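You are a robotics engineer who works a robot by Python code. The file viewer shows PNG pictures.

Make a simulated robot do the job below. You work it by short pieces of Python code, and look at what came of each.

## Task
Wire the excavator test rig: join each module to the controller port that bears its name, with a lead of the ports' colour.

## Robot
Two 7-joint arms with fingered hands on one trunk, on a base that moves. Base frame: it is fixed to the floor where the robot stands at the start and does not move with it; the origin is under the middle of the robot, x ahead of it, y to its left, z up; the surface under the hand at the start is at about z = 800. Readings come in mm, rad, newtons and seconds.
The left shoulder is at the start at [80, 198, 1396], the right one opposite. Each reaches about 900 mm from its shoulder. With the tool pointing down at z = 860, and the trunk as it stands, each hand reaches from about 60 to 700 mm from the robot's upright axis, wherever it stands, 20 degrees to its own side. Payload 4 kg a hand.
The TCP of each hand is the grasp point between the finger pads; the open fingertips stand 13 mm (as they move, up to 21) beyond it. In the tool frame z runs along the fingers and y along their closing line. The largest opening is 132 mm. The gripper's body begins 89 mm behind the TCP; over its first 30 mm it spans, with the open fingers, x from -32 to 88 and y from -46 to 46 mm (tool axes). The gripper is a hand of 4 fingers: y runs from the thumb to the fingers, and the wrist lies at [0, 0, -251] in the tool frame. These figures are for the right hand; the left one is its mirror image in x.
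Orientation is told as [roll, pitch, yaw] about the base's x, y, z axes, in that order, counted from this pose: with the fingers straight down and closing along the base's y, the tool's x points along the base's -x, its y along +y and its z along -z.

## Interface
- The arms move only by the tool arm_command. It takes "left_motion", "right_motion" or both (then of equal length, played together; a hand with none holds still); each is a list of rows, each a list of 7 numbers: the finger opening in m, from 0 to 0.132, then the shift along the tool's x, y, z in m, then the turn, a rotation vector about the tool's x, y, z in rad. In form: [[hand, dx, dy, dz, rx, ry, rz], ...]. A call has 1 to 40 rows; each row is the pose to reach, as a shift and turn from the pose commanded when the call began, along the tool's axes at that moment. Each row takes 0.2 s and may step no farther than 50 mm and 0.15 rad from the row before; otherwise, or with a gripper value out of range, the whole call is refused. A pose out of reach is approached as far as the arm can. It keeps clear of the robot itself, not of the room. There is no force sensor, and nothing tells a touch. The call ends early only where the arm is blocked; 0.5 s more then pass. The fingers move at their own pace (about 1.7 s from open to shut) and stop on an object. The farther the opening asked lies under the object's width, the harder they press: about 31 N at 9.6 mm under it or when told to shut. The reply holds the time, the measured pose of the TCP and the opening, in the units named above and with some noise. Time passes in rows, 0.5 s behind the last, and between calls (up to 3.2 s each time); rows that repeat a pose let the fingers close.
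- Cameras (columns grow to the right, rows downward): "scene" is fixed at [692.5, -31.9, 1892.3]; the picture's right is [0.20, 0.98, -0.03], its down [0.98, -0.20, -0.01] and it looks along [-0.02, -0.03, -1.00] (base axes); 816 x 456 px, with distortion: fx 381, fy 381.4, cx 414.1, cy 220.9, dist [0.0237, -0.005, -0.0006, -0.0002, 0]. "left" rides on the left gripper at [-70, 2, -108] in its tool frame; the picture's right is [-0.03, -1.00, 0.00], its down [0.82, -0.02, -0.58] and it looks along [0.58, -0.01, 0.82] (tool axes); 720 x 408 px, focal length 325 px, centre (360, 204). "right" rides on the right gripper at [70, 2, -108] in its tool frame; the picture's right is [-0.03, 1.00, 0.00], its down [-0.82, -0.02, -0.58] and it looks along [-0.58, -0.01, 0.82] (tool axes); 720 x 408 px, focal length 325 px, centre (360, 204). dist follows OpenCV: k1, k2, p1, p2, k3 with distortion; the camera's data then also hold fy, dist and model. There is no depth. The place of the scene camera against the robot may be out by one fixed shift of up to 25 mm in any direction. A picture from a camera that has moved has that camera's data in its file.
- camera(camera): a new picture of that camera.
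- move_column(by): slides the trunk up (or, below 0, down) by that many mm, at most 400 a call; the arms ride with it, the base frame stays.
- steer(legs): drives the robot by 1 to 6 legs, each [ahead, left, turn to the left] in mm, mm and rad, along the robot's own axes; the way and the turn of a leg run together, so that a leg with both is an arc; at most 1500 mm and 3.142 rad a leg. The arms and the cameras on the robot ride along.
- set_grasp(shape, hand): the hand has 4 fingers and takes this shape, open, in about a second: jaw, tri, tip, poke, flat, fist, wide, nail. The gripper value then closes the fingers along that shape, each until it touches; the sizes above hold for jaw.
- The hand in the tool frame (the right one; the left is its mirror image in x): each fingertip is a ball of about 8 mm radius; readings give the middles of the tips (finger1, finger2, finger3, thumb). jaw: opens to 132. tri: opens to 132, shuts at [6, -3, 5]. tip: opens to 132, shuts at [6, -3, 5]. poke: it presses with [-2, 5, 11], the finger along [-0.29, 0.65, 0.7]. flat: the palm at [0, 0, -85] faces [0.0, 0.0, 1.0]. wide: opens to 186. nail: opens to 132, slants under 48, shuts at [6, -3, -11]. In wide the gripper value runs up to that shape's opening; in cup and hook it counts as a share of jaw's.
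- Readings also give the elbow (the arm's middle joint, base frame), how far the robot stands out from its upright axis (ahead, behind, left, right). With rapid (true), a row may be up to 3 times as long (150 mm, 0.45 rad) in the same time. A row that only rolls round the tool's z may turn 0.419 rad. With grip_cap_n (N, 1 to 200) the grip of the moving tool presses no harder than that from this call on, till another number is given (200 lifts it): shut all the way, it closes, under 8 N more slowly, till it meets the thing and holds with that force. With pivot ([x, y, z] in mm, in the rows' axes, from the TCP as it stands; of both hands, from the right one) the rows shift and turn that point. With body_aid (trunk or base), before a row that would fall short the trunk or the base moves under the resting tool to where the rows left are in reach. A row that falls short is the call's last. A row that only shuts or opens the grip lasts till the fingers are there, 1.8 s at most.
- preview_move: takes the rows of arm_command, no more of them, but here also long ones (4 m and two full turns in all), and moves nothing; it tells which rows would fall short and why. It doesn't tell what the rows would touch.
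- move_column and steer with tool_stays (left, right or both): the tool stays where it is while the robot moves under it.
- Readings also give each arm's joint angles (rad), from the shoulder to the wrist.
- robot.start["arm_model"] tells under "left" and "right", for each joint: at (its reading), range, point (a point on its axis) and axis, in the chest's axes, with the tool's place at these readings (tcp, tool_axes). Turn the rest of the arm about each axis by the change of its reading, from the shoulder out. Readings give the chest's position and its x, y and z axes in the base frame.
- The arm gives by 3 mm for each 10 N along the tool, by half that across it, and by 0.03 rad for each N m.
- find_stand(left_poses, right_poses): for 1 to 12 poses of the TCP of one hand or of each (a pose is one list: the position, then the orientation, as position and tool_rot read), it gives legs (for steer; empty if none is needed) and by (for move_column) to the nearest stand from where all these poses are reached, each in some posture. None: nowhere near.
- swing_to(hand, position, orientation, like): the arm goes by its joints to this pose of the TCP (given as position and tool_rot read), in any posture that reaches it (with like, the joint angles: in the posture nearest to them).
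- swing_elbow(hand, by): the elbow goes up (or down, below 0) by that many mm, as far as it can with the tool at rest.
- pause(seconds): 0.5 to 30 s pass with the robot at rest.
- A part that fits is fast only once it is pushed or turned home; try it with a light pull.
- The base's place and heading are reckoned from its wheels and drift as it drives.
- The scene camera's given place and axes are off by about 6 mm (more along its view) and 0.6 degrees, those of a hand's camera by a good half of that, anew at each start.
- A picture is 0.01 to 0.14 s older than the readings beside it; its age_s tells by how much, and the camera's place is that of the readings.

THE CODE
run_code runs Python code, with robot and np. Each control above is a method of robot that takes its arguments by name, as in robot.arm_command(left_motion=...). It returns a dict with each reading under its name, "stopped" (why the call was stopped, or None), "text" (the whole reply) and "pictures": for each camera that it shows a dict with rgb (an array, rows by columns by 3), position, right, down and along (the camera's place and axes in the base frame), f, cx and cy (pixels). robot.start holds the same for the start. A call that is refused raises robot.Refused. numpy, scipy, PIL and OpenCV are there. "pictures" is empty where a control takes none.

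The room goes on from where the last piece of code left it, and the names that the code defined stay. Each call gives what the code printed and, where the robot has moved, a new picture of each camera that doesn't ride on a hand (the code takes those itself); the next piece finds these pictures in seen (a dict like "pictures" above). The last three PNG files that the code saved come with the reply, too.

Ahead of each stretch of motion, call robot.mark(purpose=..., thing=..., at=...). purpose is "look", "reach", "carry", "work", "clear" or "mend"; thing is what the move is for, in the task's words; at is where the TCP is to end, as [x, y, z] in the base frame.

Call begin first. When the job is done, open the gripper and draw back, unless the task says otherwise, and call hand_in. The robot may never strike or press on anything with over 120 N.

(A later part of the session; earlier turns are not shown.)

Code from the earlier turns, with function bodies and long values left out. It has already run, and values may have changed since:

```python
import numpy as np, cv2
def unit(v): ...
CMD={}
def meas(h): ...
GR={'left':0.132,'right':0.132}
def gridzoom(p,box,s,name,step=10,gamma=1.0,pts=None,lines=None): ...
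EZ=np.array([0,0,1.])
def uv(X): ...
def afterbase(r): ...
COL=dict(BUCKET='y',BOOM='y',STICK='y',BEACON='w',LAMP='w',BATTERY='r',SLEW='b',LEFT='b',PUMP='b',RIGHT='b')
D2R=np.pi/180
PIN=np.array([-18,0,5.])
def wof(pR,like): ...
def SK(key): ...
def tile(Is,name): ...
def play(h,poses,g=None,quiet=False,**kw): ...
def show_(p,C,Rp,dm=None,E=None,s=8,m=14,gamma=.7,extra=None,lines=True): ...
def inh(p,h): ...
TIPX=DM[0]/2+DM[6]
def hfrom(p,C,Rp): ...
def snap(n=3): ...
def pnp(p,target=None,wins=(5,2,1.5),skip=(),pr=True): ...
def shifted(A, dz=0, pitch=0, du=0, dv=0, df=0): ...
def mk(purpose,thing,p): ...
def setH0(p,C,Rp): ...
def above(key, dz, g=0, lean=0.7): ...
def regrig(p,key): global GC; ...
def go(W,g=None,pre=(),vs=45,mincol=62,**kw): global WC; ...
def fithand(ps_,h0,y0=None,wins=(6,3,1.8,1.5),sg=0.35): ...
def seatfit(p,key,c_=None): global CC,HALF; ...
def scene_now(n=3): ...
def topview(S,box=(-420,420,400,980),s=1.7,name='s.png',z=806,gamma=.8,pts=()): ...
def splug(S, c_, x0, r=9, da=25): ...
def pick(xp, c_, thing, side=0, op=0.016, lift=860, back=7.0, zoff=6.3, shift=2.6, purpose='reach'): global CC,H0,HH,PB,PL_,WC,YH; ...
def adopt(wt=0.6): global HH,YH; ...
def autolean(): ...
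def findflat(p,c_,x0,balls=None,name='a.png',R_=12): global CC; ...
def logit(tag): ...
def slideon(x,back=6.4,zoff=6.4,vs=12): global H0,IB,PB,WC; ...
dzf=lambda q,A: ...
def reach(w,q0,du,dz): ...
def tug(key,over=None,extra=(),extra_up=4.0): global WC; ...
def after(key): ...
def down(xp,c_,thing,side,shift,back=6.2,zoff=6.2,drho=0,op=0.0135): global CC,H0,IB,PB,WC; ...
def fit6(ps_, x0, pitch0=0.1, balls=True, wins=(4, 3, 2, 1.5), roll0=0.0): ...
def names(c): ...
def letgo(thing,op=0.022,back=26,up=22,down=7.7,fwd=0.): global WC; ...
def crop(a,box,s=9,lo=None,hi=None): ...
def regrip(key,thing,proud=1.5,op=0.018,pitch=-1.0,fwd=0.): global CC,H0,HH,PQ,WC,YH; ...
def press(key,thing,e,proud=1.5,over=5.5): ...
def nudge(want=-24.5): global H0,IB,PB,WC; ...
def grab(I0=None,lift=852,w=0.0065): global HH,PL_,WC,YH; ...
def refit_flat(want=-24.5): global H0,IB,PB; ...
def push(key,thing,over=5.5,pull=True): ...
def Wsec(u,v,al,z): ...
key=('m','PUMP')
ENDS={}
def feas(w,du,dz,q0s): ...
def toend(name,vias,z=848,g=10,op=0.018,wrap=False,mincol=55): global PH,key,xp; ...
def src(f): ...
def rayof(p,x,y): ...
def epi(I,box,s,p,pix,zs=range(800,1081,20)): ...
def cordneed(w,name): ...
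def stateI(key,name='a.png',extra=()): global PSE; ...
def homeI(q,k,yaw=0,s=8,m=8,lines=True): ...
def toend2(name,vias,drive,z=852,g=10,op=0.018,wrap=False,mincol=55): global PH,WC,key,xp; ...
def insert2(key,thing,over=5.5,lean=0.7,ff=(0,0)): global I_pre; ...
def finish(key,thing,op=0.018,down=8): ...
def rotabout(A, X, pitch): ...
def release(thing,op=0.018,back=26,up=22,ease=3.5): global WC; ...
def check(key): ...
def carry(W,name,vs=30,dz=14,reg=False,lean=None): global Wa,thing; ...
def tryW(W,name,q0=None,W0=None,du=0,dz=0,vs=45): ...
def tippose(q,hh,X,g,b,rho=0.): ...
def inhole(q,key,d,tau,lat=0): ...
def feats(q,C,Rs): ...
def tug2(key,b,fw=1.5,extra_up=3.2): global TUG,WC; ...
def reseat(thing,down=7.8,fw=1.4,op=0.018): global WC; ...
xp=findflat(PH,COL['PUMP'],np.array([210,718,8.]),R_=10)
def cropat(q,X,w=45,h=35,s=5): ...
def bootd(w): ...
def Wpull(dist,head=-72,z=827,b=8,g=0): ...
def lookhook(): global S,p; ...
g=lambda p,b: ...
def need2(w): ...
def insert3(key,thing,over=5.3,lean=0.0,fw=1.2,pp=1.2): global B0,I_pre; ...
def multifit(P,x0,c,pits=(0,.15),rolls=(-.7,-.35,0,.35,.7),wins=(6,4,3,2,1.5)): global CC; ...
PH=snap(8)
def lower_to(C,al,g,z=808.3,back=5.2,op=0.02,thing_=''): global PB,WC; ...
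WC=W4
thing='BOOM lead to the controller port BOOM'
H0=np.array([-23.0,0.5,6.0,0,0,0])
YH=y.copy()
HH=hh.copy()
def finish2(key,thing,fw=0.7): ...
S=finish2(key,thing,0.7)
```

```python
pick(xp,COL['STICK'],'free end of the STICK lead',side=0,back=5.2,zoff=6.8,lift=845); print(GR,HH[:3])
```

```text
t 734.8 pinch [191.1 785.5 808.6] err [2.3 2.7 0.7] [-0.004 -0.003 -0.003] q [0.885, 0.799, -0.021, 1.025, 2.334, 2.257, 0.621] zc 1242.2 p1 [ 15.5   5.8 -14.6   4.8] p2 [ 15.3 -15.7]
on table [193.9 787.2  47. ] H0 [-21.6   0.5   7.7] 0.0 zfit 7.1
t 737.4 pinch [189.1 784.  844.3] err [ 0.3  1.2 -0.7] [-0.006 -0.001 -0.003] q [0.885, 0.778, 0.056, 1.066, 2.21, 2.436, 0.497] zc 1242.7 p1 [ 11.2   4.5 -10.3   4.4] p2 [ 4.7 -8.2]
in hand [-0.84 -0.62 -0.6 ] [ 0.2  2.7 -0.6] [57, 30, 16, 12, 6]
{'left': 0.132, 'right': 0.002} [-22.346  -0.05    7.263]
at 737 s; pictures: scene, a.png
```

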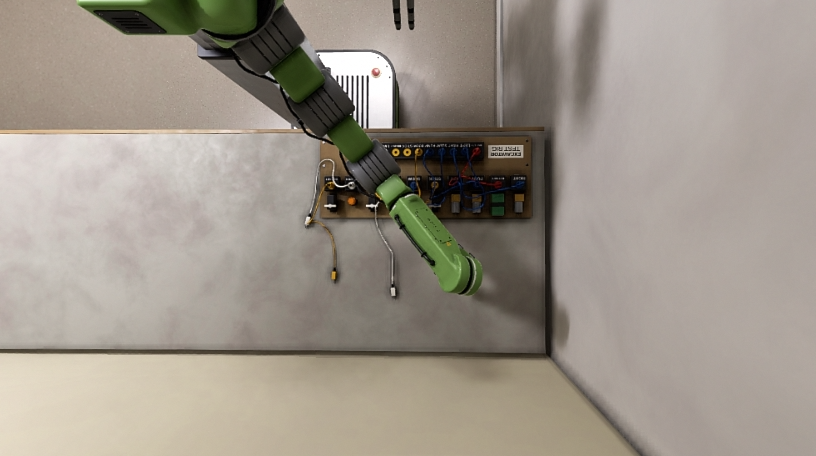

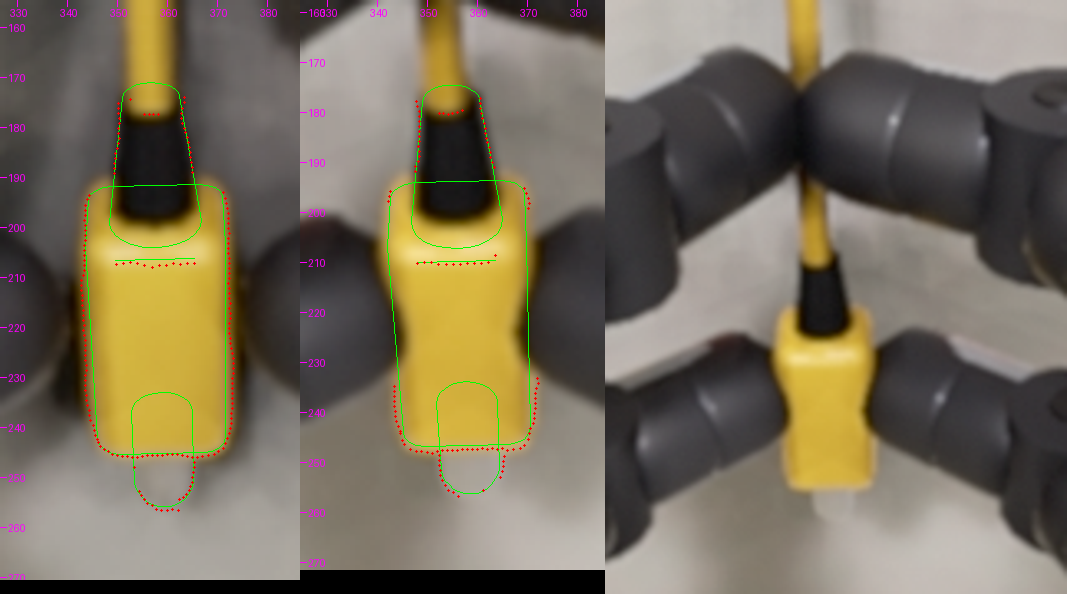

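```python
thing='STICK lead to the controller port STICK'; mk('carry',thing,SK(key)+EZ*30)
W=[[150,770,895,10,12,-148],[72,752,970,6,36,-158],[18,728,1022,6,52,-160]]; print(tryW(W,'STICK'))
go(W,0.002,vs=28,mincol=55,grip_cap_n=12)
S=scene_now(10); I1=topview(S,(-60,240,480,800),3.0,None,z=845,gamma=.55); p=snap(6)
y,hh,E=fithand([p],H0,YH,wins=(4,3,2,1.5)); print(y[:3].round(2),np.degrees(y[3:]).round(1),[len(e) for e in E]); YH=y.copy(); HH=hh.copy()
tile([I1,show_(p,*inh(p,hh),None,E,s=6,m=12),gridzoom(p,(200,0,620,300),1.5,None,step=0,gamma=.75)],'a.png')
```

```text
(np.int64(0), 133, 922, 8, array([ 0.81, -0.05,  0.31,  2.35,  1.83,  2.24,  0.74]), 295)
t 740.8 pinch [  16.5  728.  1020.7] err [-1.5  0.  -1.3] [-0.006 -0.006  0.002] q [0.827, -0.075, 0.33, 2.344, 1.866, 2.206, 0.764] zc 1242.8 p1 [ 11.2   4.5 -10.3   4.4] p2 [ 4.7 -8.2]
[-0.91 -0.74 -0.56] [-0.5  2.3 -0.9] [51, 31, 23, 4, 6]
at 741 s; pictures: scene, a.png
```

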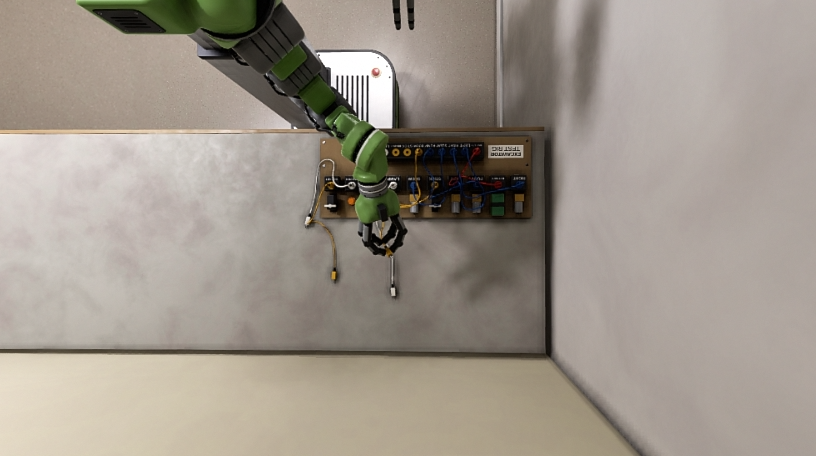

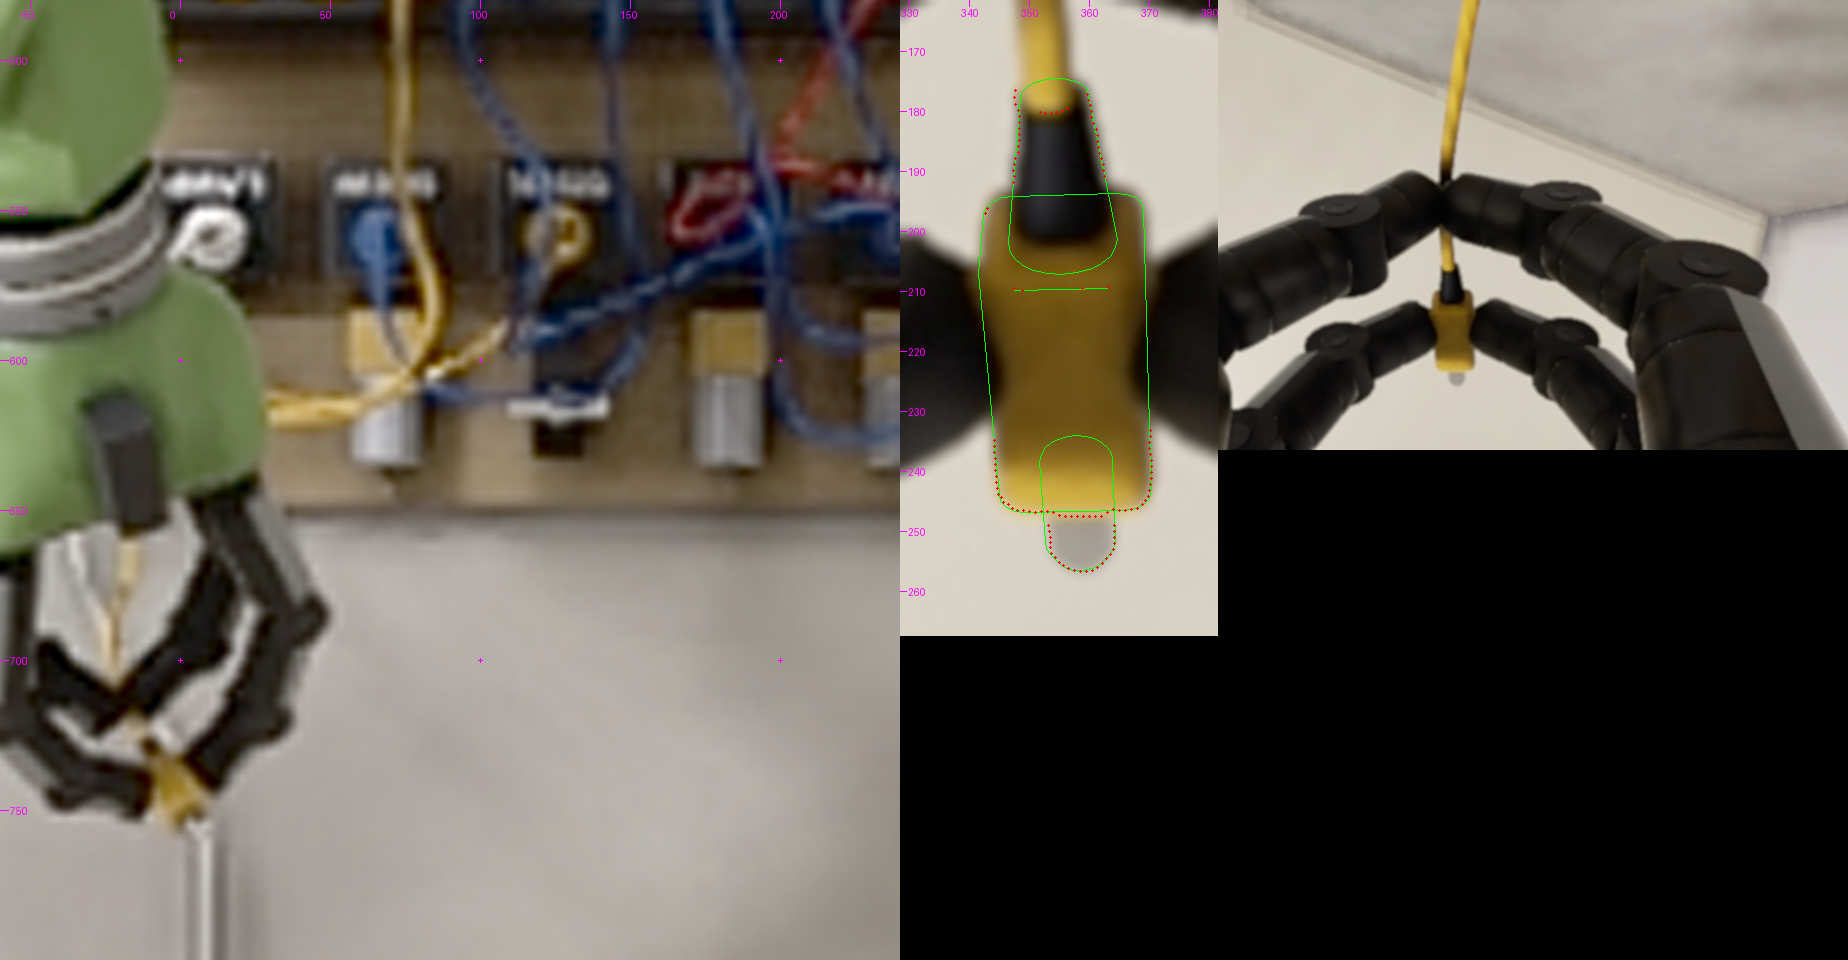

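```python
Wa=above(key,14,g=30,lean=autolean()); tail=[[Wa[0]+2,Wa[1]+3,955,30,Wa[4]-1,0],[Wa[0],Wa[1],905,30,Wa[4],0],Wa]
for W in ([[85,695,1055,6,72,-115],[118,575,1030,12,84,-42]],[[85,695,1055,10,70,-115],[110,570,1030,18,82,-42]]): print(tryW(W+tail,'STICK'))
e=carry([[85,695,1055,6,72,-115],[115,572,1030,13,84,-42]],'STICK')
```

```text
(np.int64(0), 84, 913, 24, array([-0.69, -0.66,  0.08,  2.11,  0.87,  2.15, -0.69]), 298)
(np.int64(0), 75, 913, 24, array([-0.69, -0.66,  0.08,  2.11,  0.87,  2.15, -0.69]), 301)
0 83 913 [298, 286, 255, 225, 211] [ 49.127 462.93  871.736  30.     87.713   0.   ]
t 746.3 pinch [ 50.  464.5 869.9] err [ 0.8  1.6 -1.8] [0.003 0.005 0.003] q [-0.695, -0.693, 0.131, 2.072, 0.867, 2.154, -0.677] zc 1242.8 p1 [ 11.2   4.5 -10.3   4.4] p2 [ 4.7 -8.2]
pnp d [-0.71 -0.02  1.4 ] rot [ 0.001  0.006 -0.   ] {'mBEACON': (16, np.float64(-0.05)), 'mBOOM': (22, np.float64(-0.05)), 'mSLEW': (22, np.float64(-0.05)), 'mSTICK': (20, np.float64(0.0)), 'mBATTERY': (15, np.float64(-0.03)), 'cBUCKET': (48, np.float64(-0.13)), 'cSTICK': (48, np.float64(-0.07)), 'cBOOM': (20, np.float64(-0.02)), 'cBATTERY': (22, np.float64(0.07))} med 0.08
refit [-0.82 -0.77 -0.6 ] [-0.   2.4 -0.9] tip moves [ 0.11 -0.03  0.03]
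tip-socket [ 0.3   1.38 13.58] axis [-0.4  0.2]
at 746 s; pictures: scene, a.png
```

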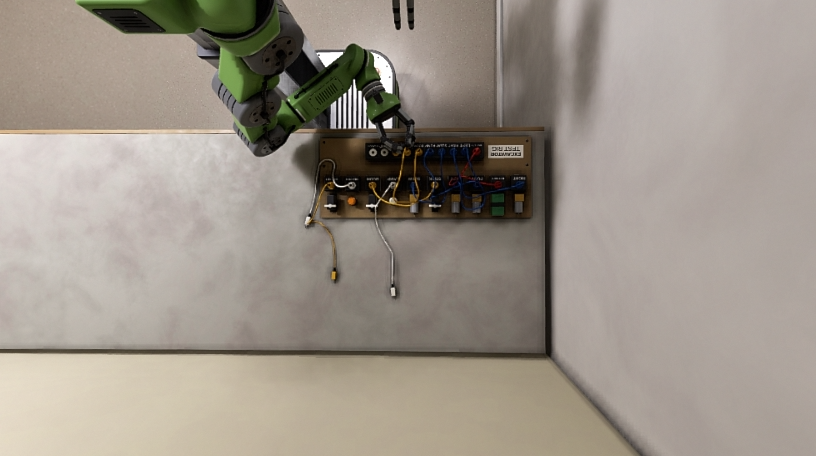

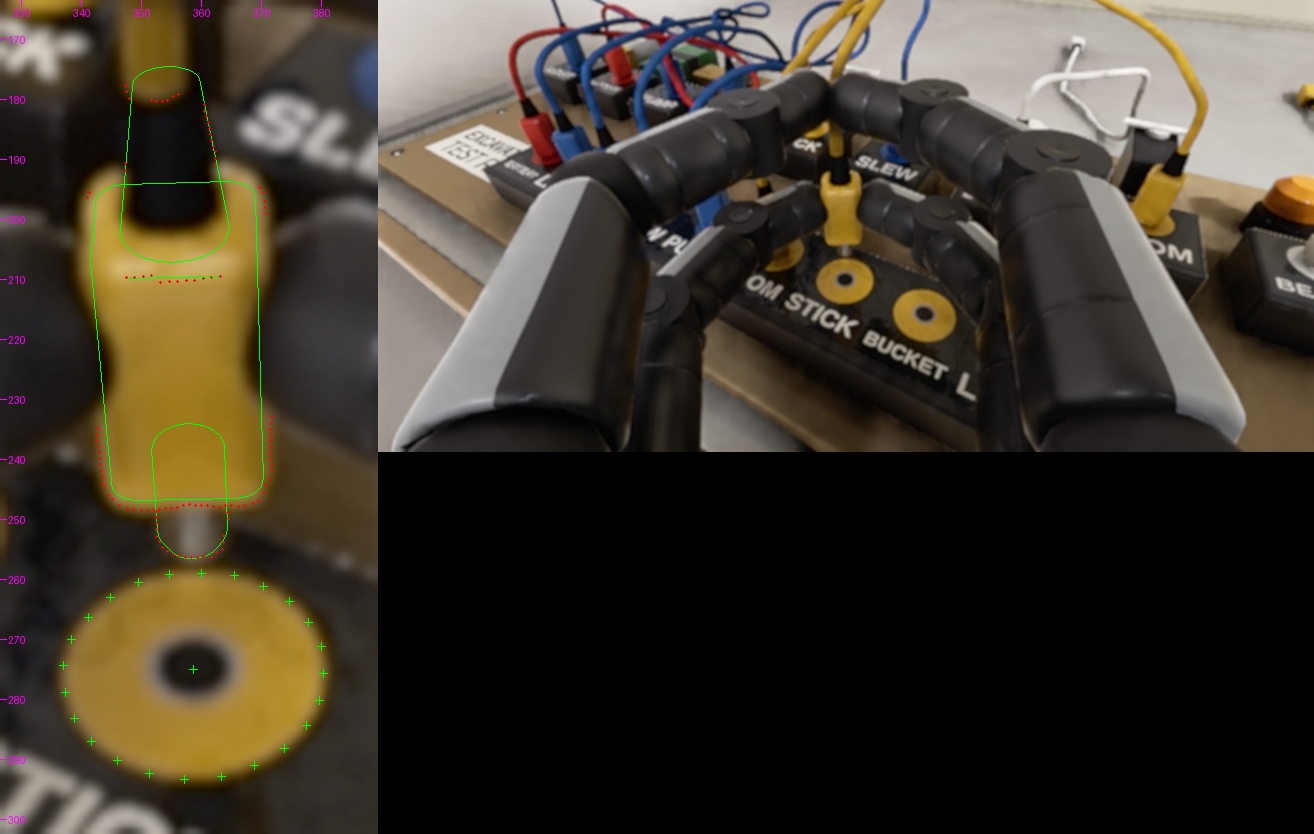

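```python
adopt(0.5); co=insert3(key,thing,over=5.3,lean=0.3,fw=1.2,pp=1.2)
```

```text
t 746.9 pinch [ 49.8 462.2 860.3] err [ 1.   0.3 -0.3] [ 0.003  0.004 -0.001] q [-0.707, -0.682, 0.122, 2.046, 0.871, 2.168, -0.654] zc 1242.8 p1 [ 11.2   4.5 -10.3   4.4] p2 [ 4.7 -8.2]
pnp d [-1.04  0.51  0.74] rot [ 0.001  0.004 -0.   ] {'mBOOM': (40, np.float64(-0.05)), 'cBUCKET': (36, np.float64(-0.09)), 'cSTICK': (39, np.float64(-0.08)), 'cPUMP': (30, np.float64(-0.08)), 'cBATTERY': (21, np.float64(0.01))} med 0.10
tip-socket [-0.22 -0.56  3.34] axis [-0.4 -0. ]
t 748.6 pinch [ 49.5 463.7 848.1] err [-0.1  0.1  5. ] [0.003 0.015 0.004] q [-0.688, -0.668, 0.106, 2.014, 0.908, 2.129, -0.593] zc 1243.2 p1 [ 10.7   3.7 -10.3   3. ] p2 [ 1.7 -5.1]
tip if no slip [  0.35   0.59 -10.27] centre off [ 0.49  0.84 -1.38] pinch off [-0.73 -0.79 14.72]  boot -0.44 front 1.25
at 749 s; pictures: scene, a.png
```

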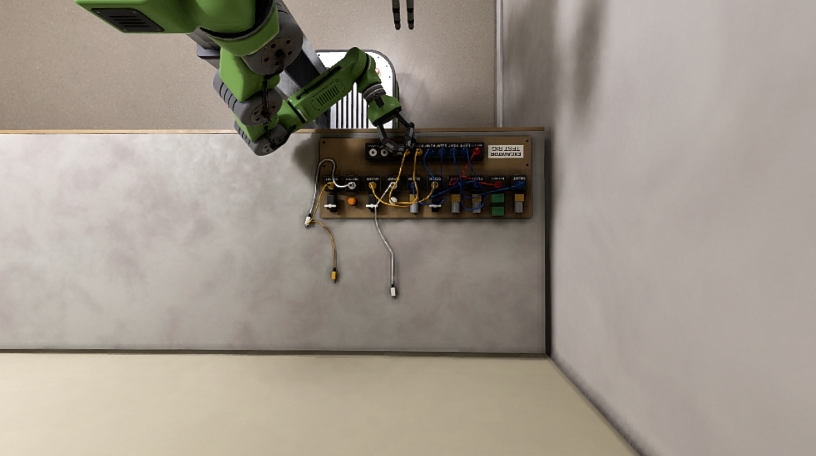

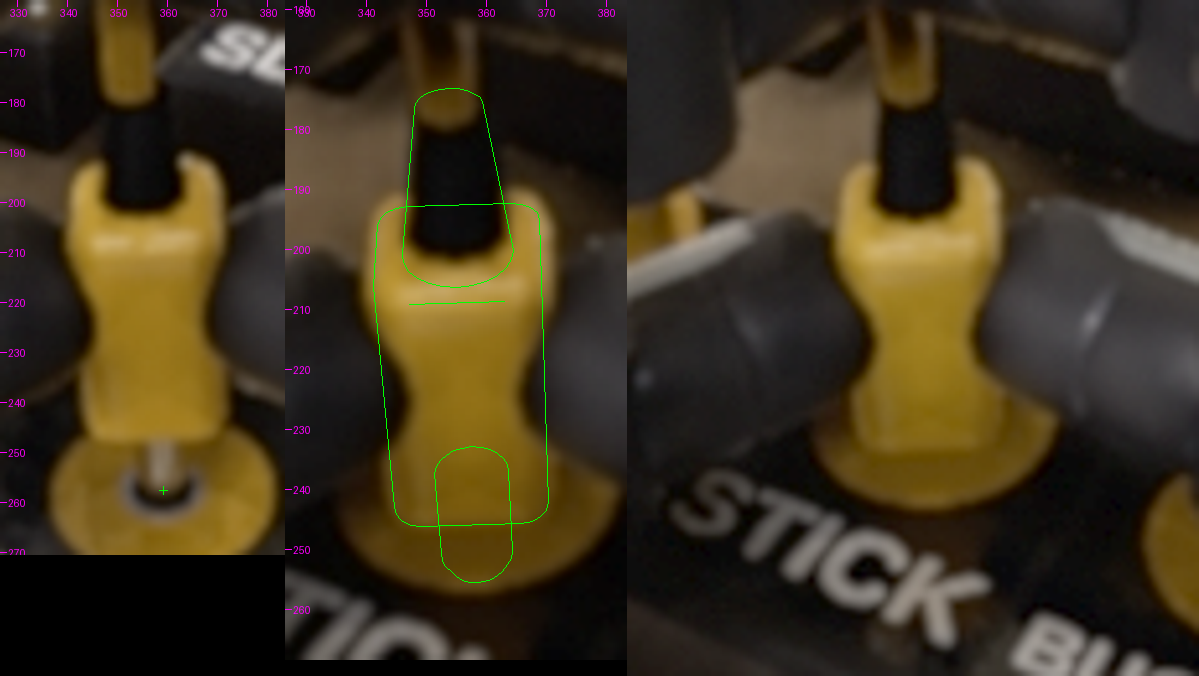

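```python
S=finish2(key,thing,1.1)
```

```text
t 749.7 pinch [ 48.6 463.1 847.1] err [-0.3  0.7 -3.1] [0.004 0.003 0.007] q [-0.703, -0.677, 0.113, 2.03, 0.904, 2.154, -0.614] zc 1241.2 p1 [ 10.7   4.9 -10.4   5.2] p2 [ 1.7 -6.8]
push gave 4.0, pull gives -1.8, hand rose 1.4
t 752.3 pinch [ 36.5 440.4 866.7] err [ 0.4  0.3 -0.9] [ 0.004 -0.002  0.006] q [-0.871, -0.705, 0.173, 2.077, 0.731, 2.449, -0.871] zc 1241.9 p1 [ 17.4   5.1 -16.9   5.3] p2 [ 17.1 -16.4]
free plug: boot -0.26 front -2.15
at 752 s; pictures: scene, a.png, s.png
```

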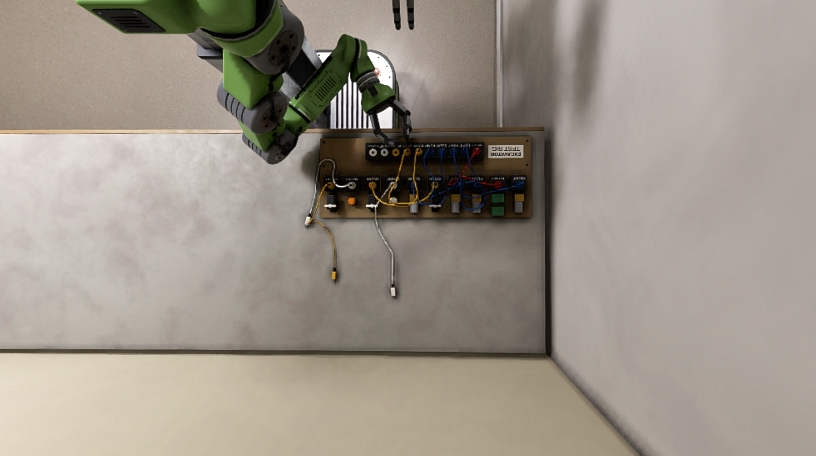

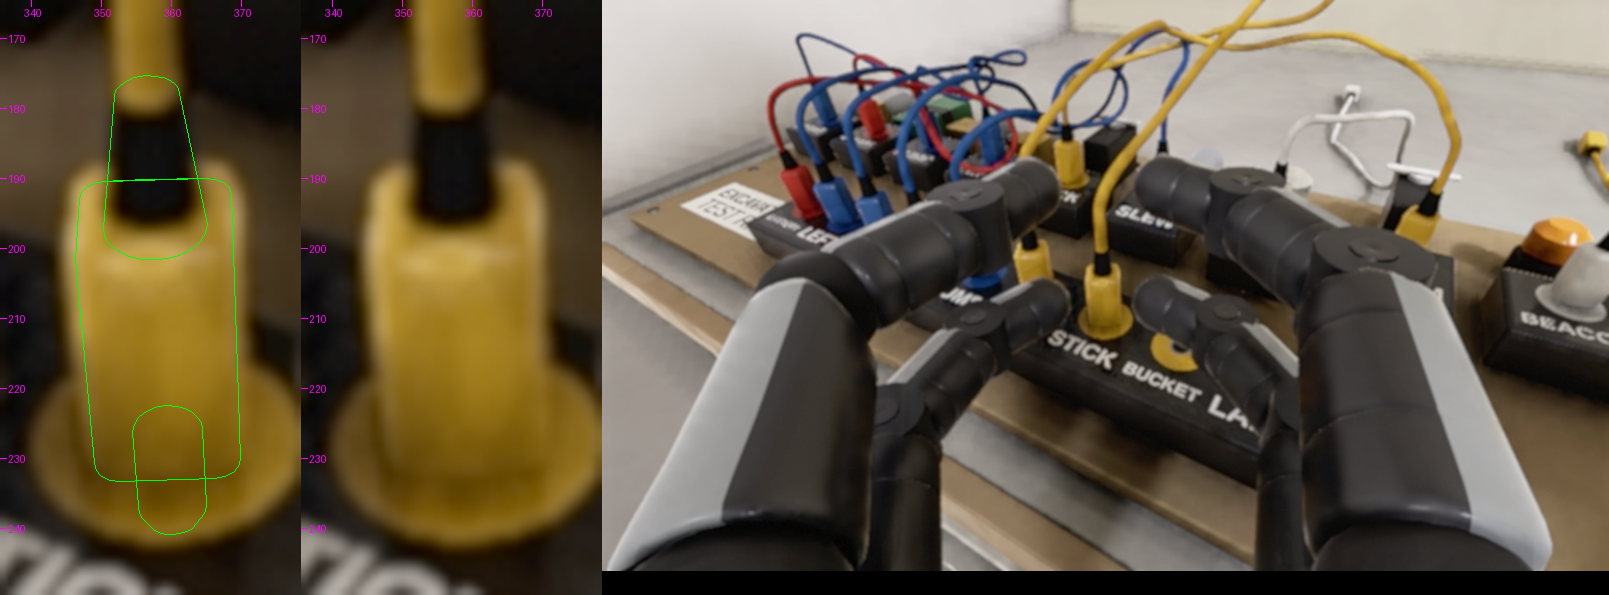

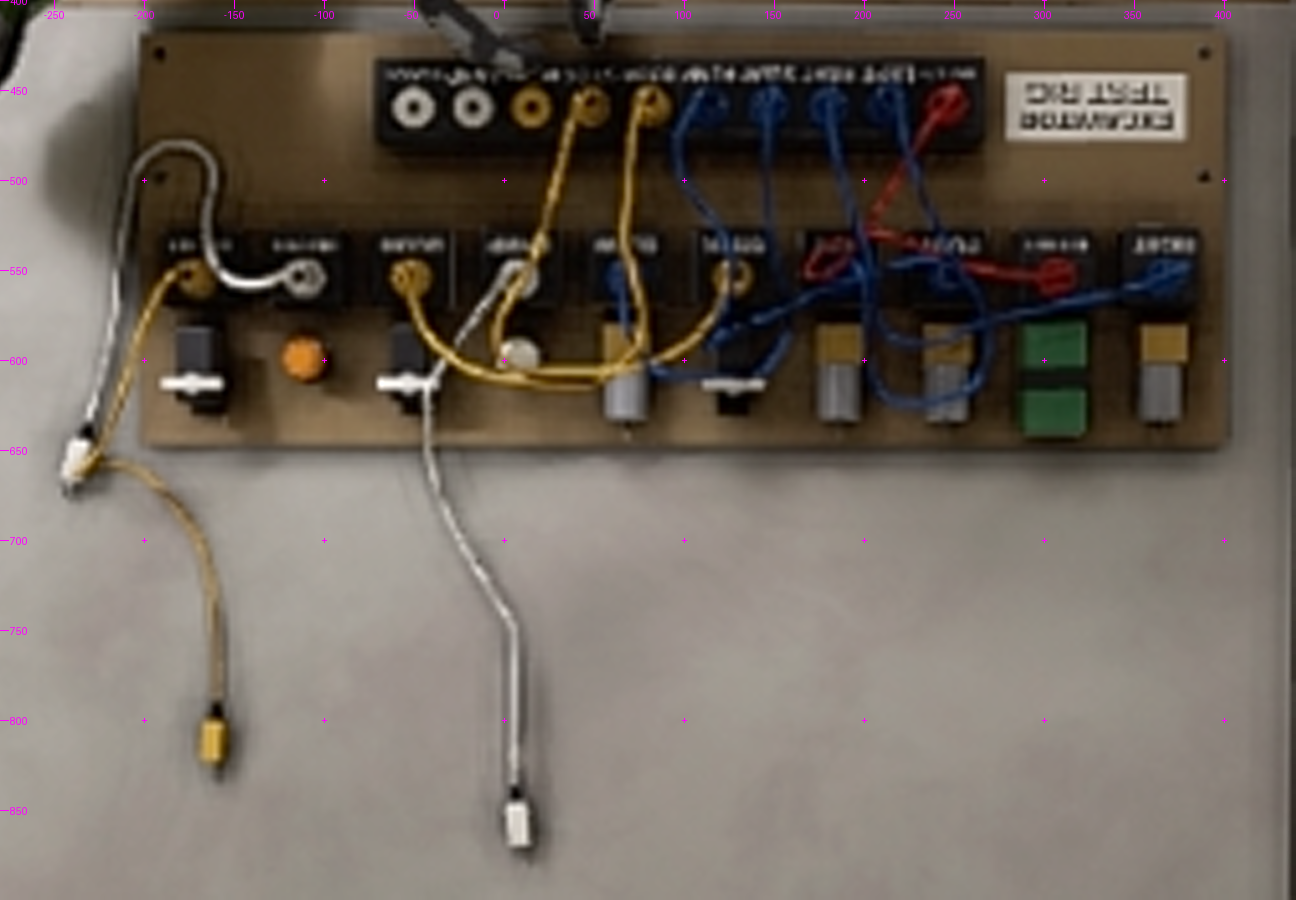

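```python
key=('m','BEACON'); mk('reach','BEACON module plug',SK(key)+EZ*18)
afterbase(robot.steer(legs=[[-100,0,0]])); WC=wof(CMD['right'],WC); print(WC)
p=snap(8); regrig(p,('c','BEACON')); q=pnp(p,key)
tile([homeI(q,key,-10,s=7,m=9),homeI(q,key,-10,s=7,m=9,lines=False),gridzoom(p,(0,0,720,408),1.2,None,step=0,gamma=.7)],'a.png')
```

```text
base uv [-365.941  130.624] psi 89.54581345563965 stopped None out [401.0, 275.0, 334.0, 393.0]
R [-71.399 440.153 882.5  ] L [-60.537  49.34  856.1  ]
right t 754.1 pos [416.9, -158.2, 882.5] rot [-0.164, 1.477, -2.984] w 17.8 stopped None
  q [-0.867, -0.703, 0.173, 2.075, 0.733, 2.447, -0.871] chest [56.1, -386.6, 1242.5] tips [[18.0, 17.1, 4.9], [-18.1, 17.4, 5.1], [-17.8, -16.9, 5.3], [17.9, -16.4, 5.1]]
[-69.5   442.886 864.117  30.033  84.698  -0.88 ]
rig moved [-4.  0.] GC [-2.17   0.276 -0.   ]
pnp d [ 0.04 -0.04  2.88] rot [ 0.001  0.007 -0.   ] {'mBUCKET': (18, np.float64(0.04)), 'mLAMP': (30, np.float64(0.09)), 'mSTICK': (28, np.float64(-0.06)), 'cBEACON': (48, np.float64(0.05)), 'cLAMP': (19, np.float64(0.1)), 'cPUMP': (23, np.float64(0.1)), 'cSLEW': (15, np.float64(0.02)), 'cRIGHT': (15, np.float64(0.04)), 'cLEFT': (21, np.float64(0.01))} med 0.09
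at 754 s; pictures: scene, a.png
```

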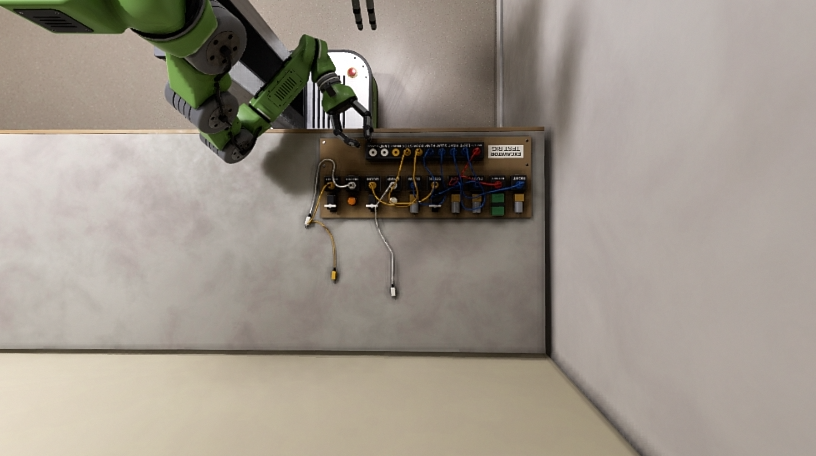

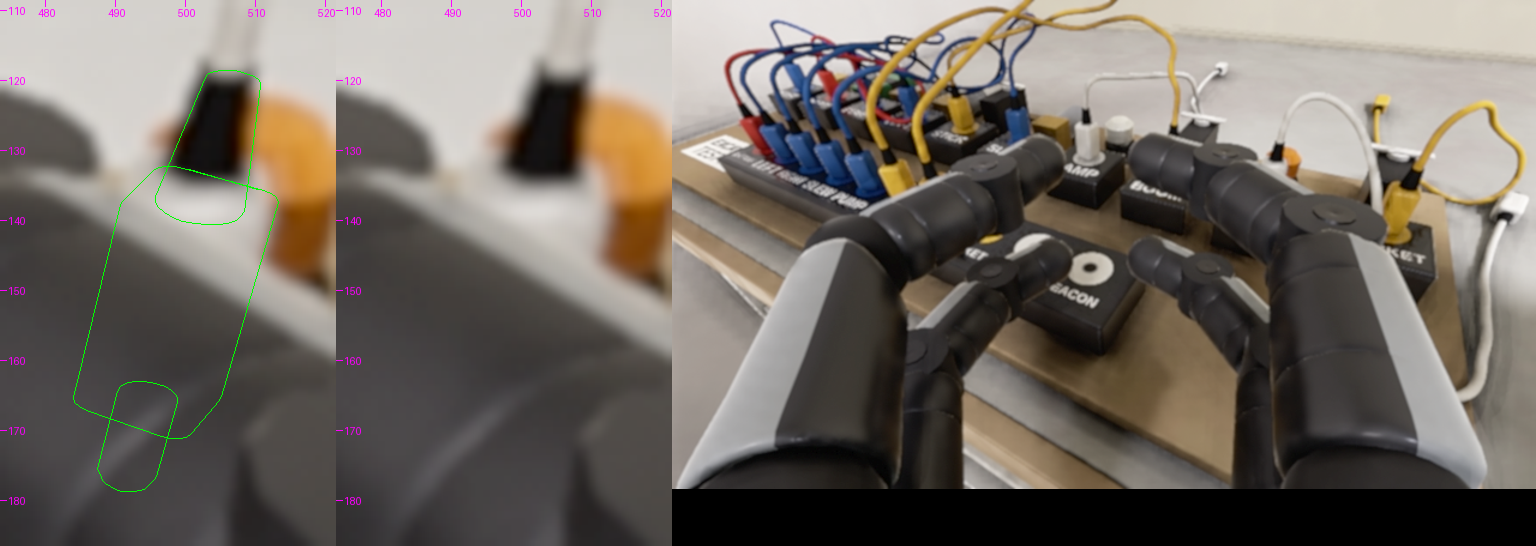

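```python
thing='BEACON lead in the BEACON module'; X=uv(SK(key)); f2=np.array([np.sin(-10*D2R),np.cos(-10*D2R)])
Wp=np.r_[X[:2]-f2*27,X[2]+36,-10,86,0]; W=[[-84,482,872,10,86,0],Wp]; print(X,tryW(W,'BEACON'))
mk('mend',thing,SK(key)+EZ*18); go(W,0.018,vs=26,mincol=55)
p=snap(8); q=seatfit(p,key); print('boot',q[3],q[4]); q=q[0]
tile([homeI(q,key,-10,s=7,m=9),homeI(q,key,-10,s=7,m=9,lines=False),gridzoom(p,(0,0,720,408),1.4,None,step=0,gamma=.7)],'a.png')
```

```text
[-107.016  558.473  832.389] (np.int64(0), 91, 918, 6, array([-0.21, -0.43,  0.23,  1.85,  0.59,  2.56, -1.08]), 170)
t 755.7 pinch [-100.7  531.9  870. ] err [ 1.6 -0.   1.6] [ 0.002  0.001 -0.003] q [-0.215, -0.443, 0.241, 1.852, 0.579, 2.562, -1.093] zc 1243.0 p1 [ 17.4   5.1 -16.9   5.3] p2 [ 17.1 -16.4]
boot 1.2203149962177229 -1.0658141036401503e-14
at 756 s; pictures: scene, a.png
```

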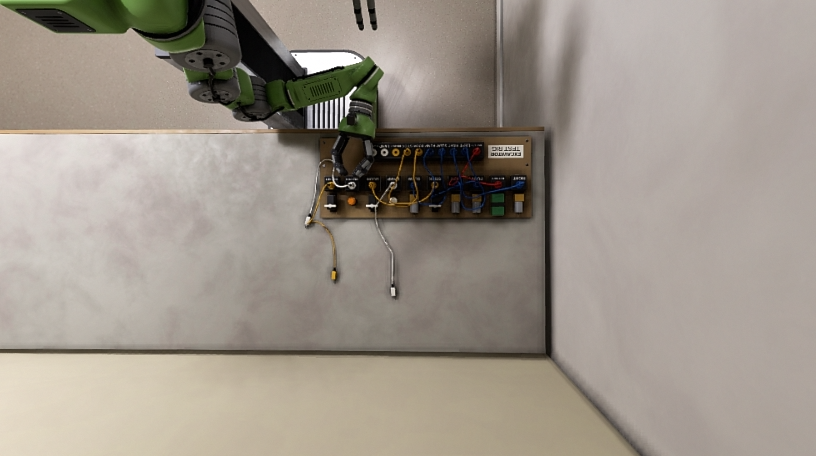

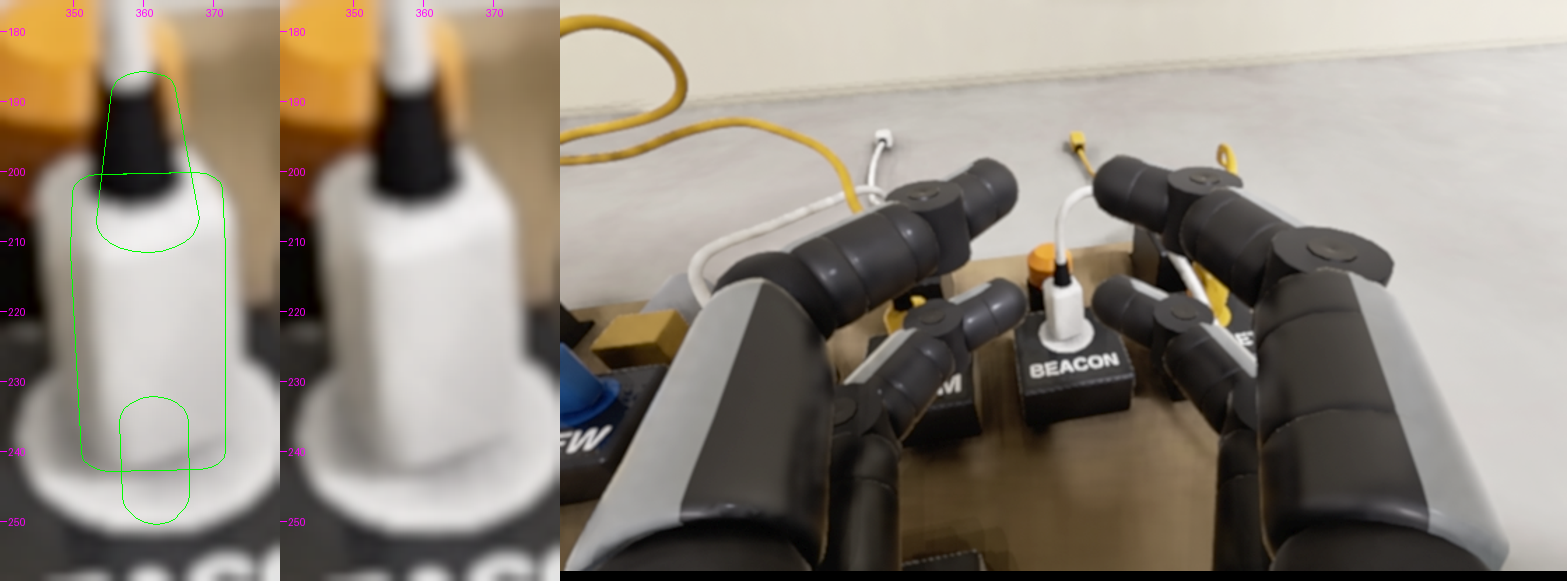

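```python
pT,RT=q['tool']; pc,Rc=q['cmd']; off=uv((pc+Rc@PIN)-(pT+RT@PIN))
for g in (0,6,10):
    f2=np.array([np.sin(g*D2R),np.cos(g*D2R)]); Wg=np.r_[X[:2]-f2*0.8+off[:2],X[2]+11.6+1.2+5.4+off[2],g,87.5,0]; Wm=Wg.copy(); Wm[:2]-=f2*13; Wm[2]+=3; print(g,tryW([Wm,Wg],'BEACON'))
g=6; f2=np.array([np.sin(g*D2R),np.cos(g*D2R)]); Wg=np.r_[X[:2]-f2*0.8+off[:2],X[2]+11.6+1.2+5.4+off[2],g,87.5,0]; Wm=Wg.copy(); Wm[:2]-=f2*13; Wm[2]+=3
go([Wm,Wg],0.019,vs=12,mincol=55)
CC=COL['BEACON']; p=snap(8); PQ=seatfit(p,key)[0]; pT,RT=PQ['tool']; f_=unit([RT[0,2],RT[1,2],0]); tgt=SK(key)+EZ*(11.6+1.2+5.4)-f_*0.8; e=uv(pT+RT@PIN-tgt); B0=dzf(PQ,PQ['cmd']); print(e,B0)
tile([homeI(PQ,key,6,s=7,m=9),gridzoom(p,(160,0,560,300),2.4,None,step=0,gamma=.7)],'a.png')
```

```text
0 (np.int64(0), 71, 926, 2, array([-0.16, -0.55,  0.14,  1.91,  0.89,  2.14, -0.67]), 107)
6 (np.int64(0), 73, 926, 3, array([-0.18, -0.62,  0.13,  1.97,  0.96,  2.  , -0.57]), 108)
10 (np.int64(0), 75, 928, 3, array([-0.18, -0.66,  0.11,  2.  ,  1.  ,  1.91, -0.49]), 109)
t 757.1 pinch [-106.5  557.1  848.3] err [1.9 0.  0.8] [-0.002  0.003 -0.005] q [-0.182, -0.618, 0.136, 1.962, 0.953, 2.009, -0.579] zc 1243.0 p1 [ 17.4   5.1 -16.9   5.3] p2 [ 17.1 -18.2]
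[ 0.109  0.21  -4.673] -1.5503490963303648
at 757 s; pictures: scene, a.png
```

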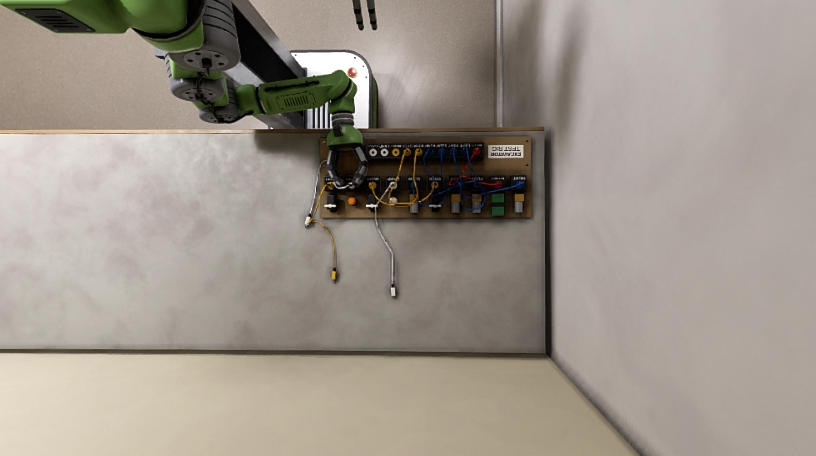

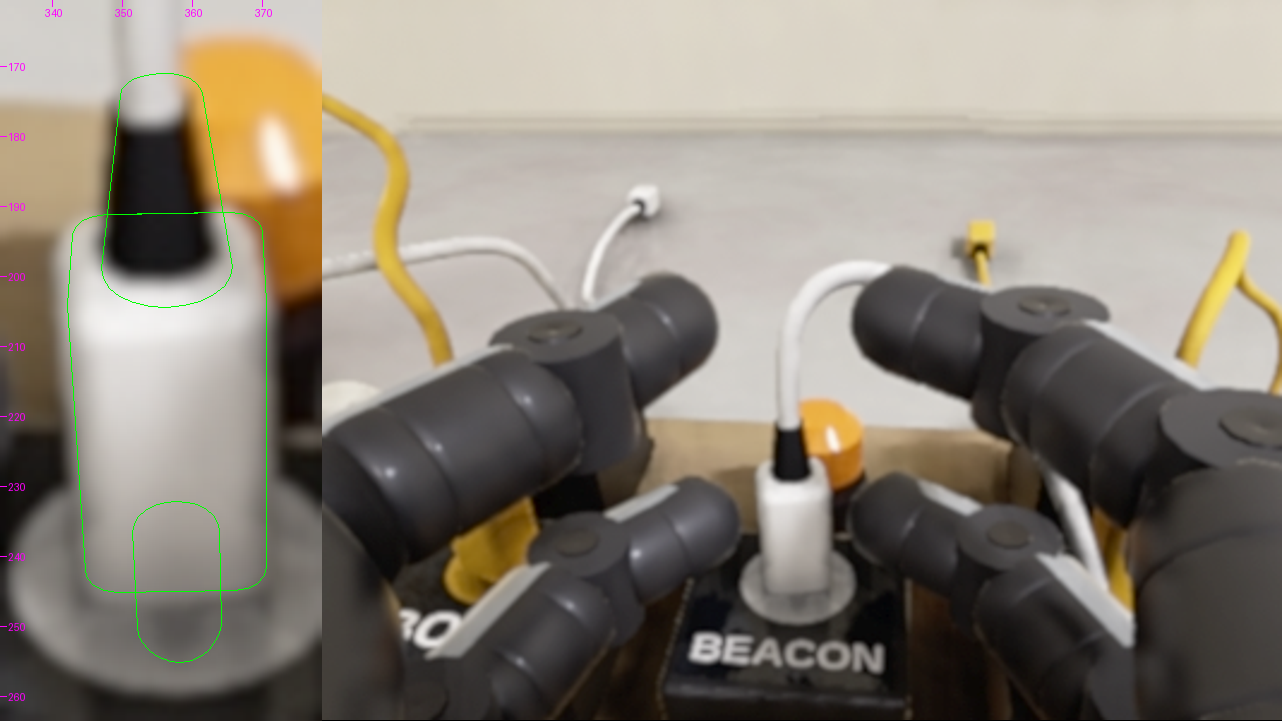

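```python
import inspect
p=snap(6); q,Cs,Rs,z,gap=seatfit(p,key); pT,RT=q['tool']
print(z,gap,len(q['rings']),uv(pT+RT@PIN-SK(key)), 'cmd',uv(CMD['right'][0]+CMD['right'][1]@PIN-SK(key)), 'meas', uv(meas('right')[0]+meas('right')[1]@PIN-SK(key)), TIPX)
tile([homeI(q,key,6,s=7,m=10),homeI(q,key,6,s=7,m=10,lines=False),gridzoom(p,(0,0,720,408),1.4,None,step=0,gamma=.7)],'a.png')
S=scene_now(6); topview(S,(-320,300,400,900),2.2,'s.png')
```

```text
-0.9936813790972456 0.44999999999998774 3 [ 0.017 -0.634 13.549] cmd [-1.302 -1.447 15.077] meas [ 0.544 -1.376 15.923] 20.5
at 757 s; pictures: a.png, s.png
```

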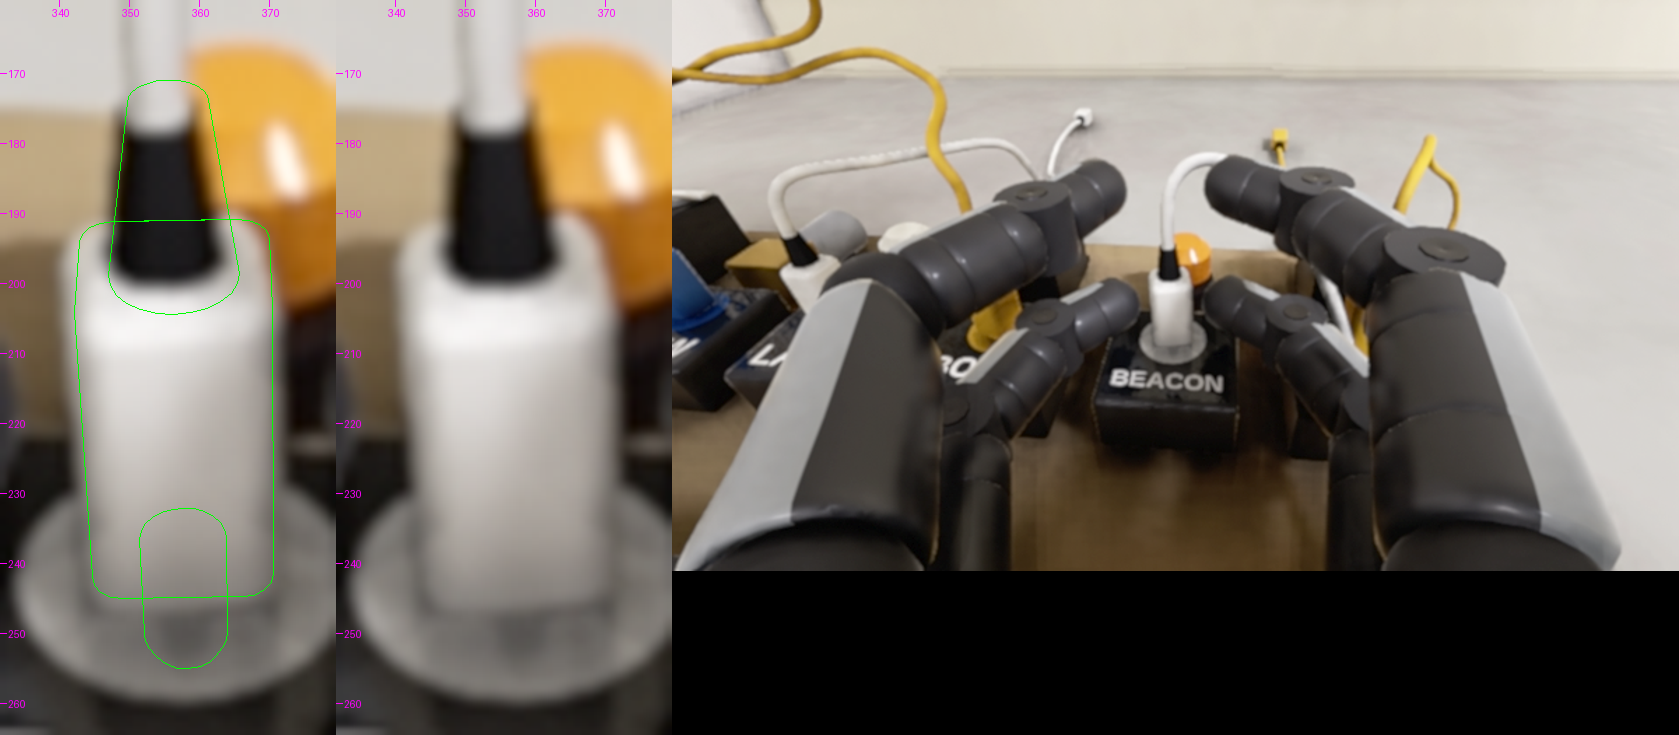

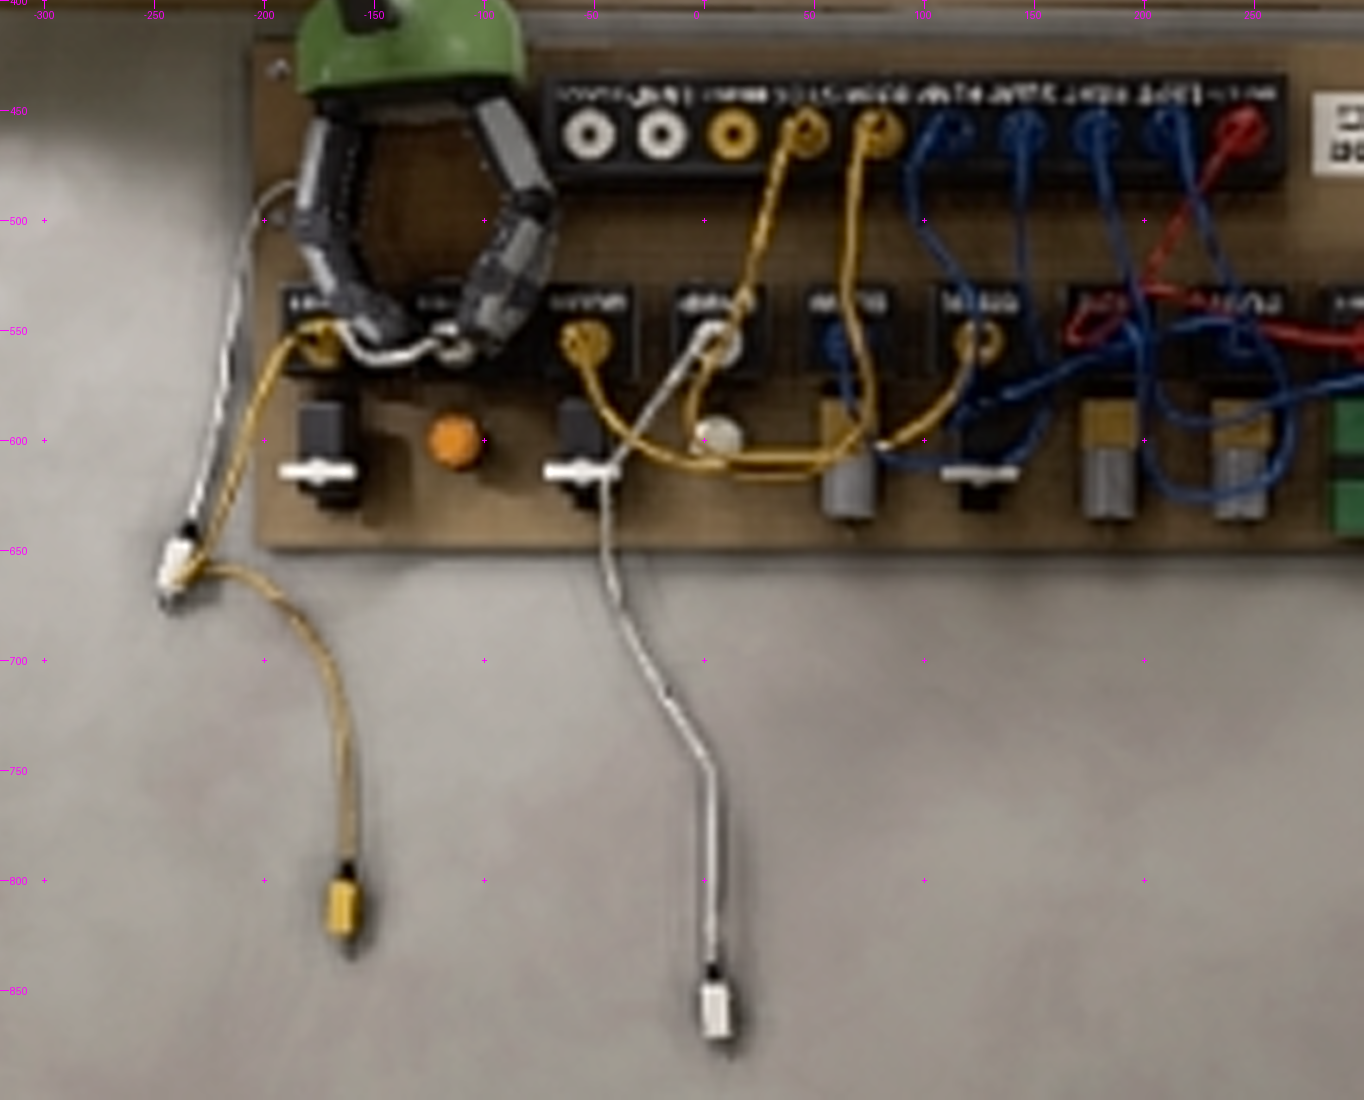

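```python
A=shifted(CMD['right'],2.5,0,0,0); mk('work',thing,shifted(A,-6.7)[0])
play('right',[A,A,A],0.002,grip_cap_n=12,quiet=True)
p=snap(5); q0_=seatfit(p,key)[0]; B0=dzf(q0_,CMD['right']); I_pre=homeI(q0_,key,6,s=6,m=12); pT,RT=q0_['tool']; print('B0',B0,'pinch',uv(pT+RT@PIN-SK(key)))
yv=unit(RT[:,1]*[1,1,0]); Rs=np.stack([-EZ,yv,np.cross(-EZ,yv)],1); HH=hfrom(q0_,SK(key)+EZ*(TIPX-8.9+1.0),Rs); H0=HH.copy(); YH=np.zeros(6); CC=COL['BEACON']
play('right',[shifted(A,-7.0*t,pp,df=.8*t) for t,pp in((.1,0),(.4,.3),(.7,.6),(1,.9))],0.002,grip_cap_n=200)
co=stateI(key,extra=[I_pre])
```

```text
B0 1.578675841528593 pinch [-0.73  -0.655 19.156]
t 759.5 pinch [-106.4  556.4  848.8] err [ 1.8 -1.6  5.8] [0.001 0.008 0.002] q [-0.176, -0.621, 0.14, 1.972, 0.969, 1.998, -0.576] zc 1242.8 p1 [ 11.1   3.3 -10.    3.7] p2 [ 3.7 -2. ]
tip if no slip [ 0.37 -1.25 -9.18] centre off [ 0.26 -1.09 -0.28] pinch off [-0.51 -1.69 17.88]  boot -0.24 front 1.25
at 759 s; pictures: scene, a.png
```

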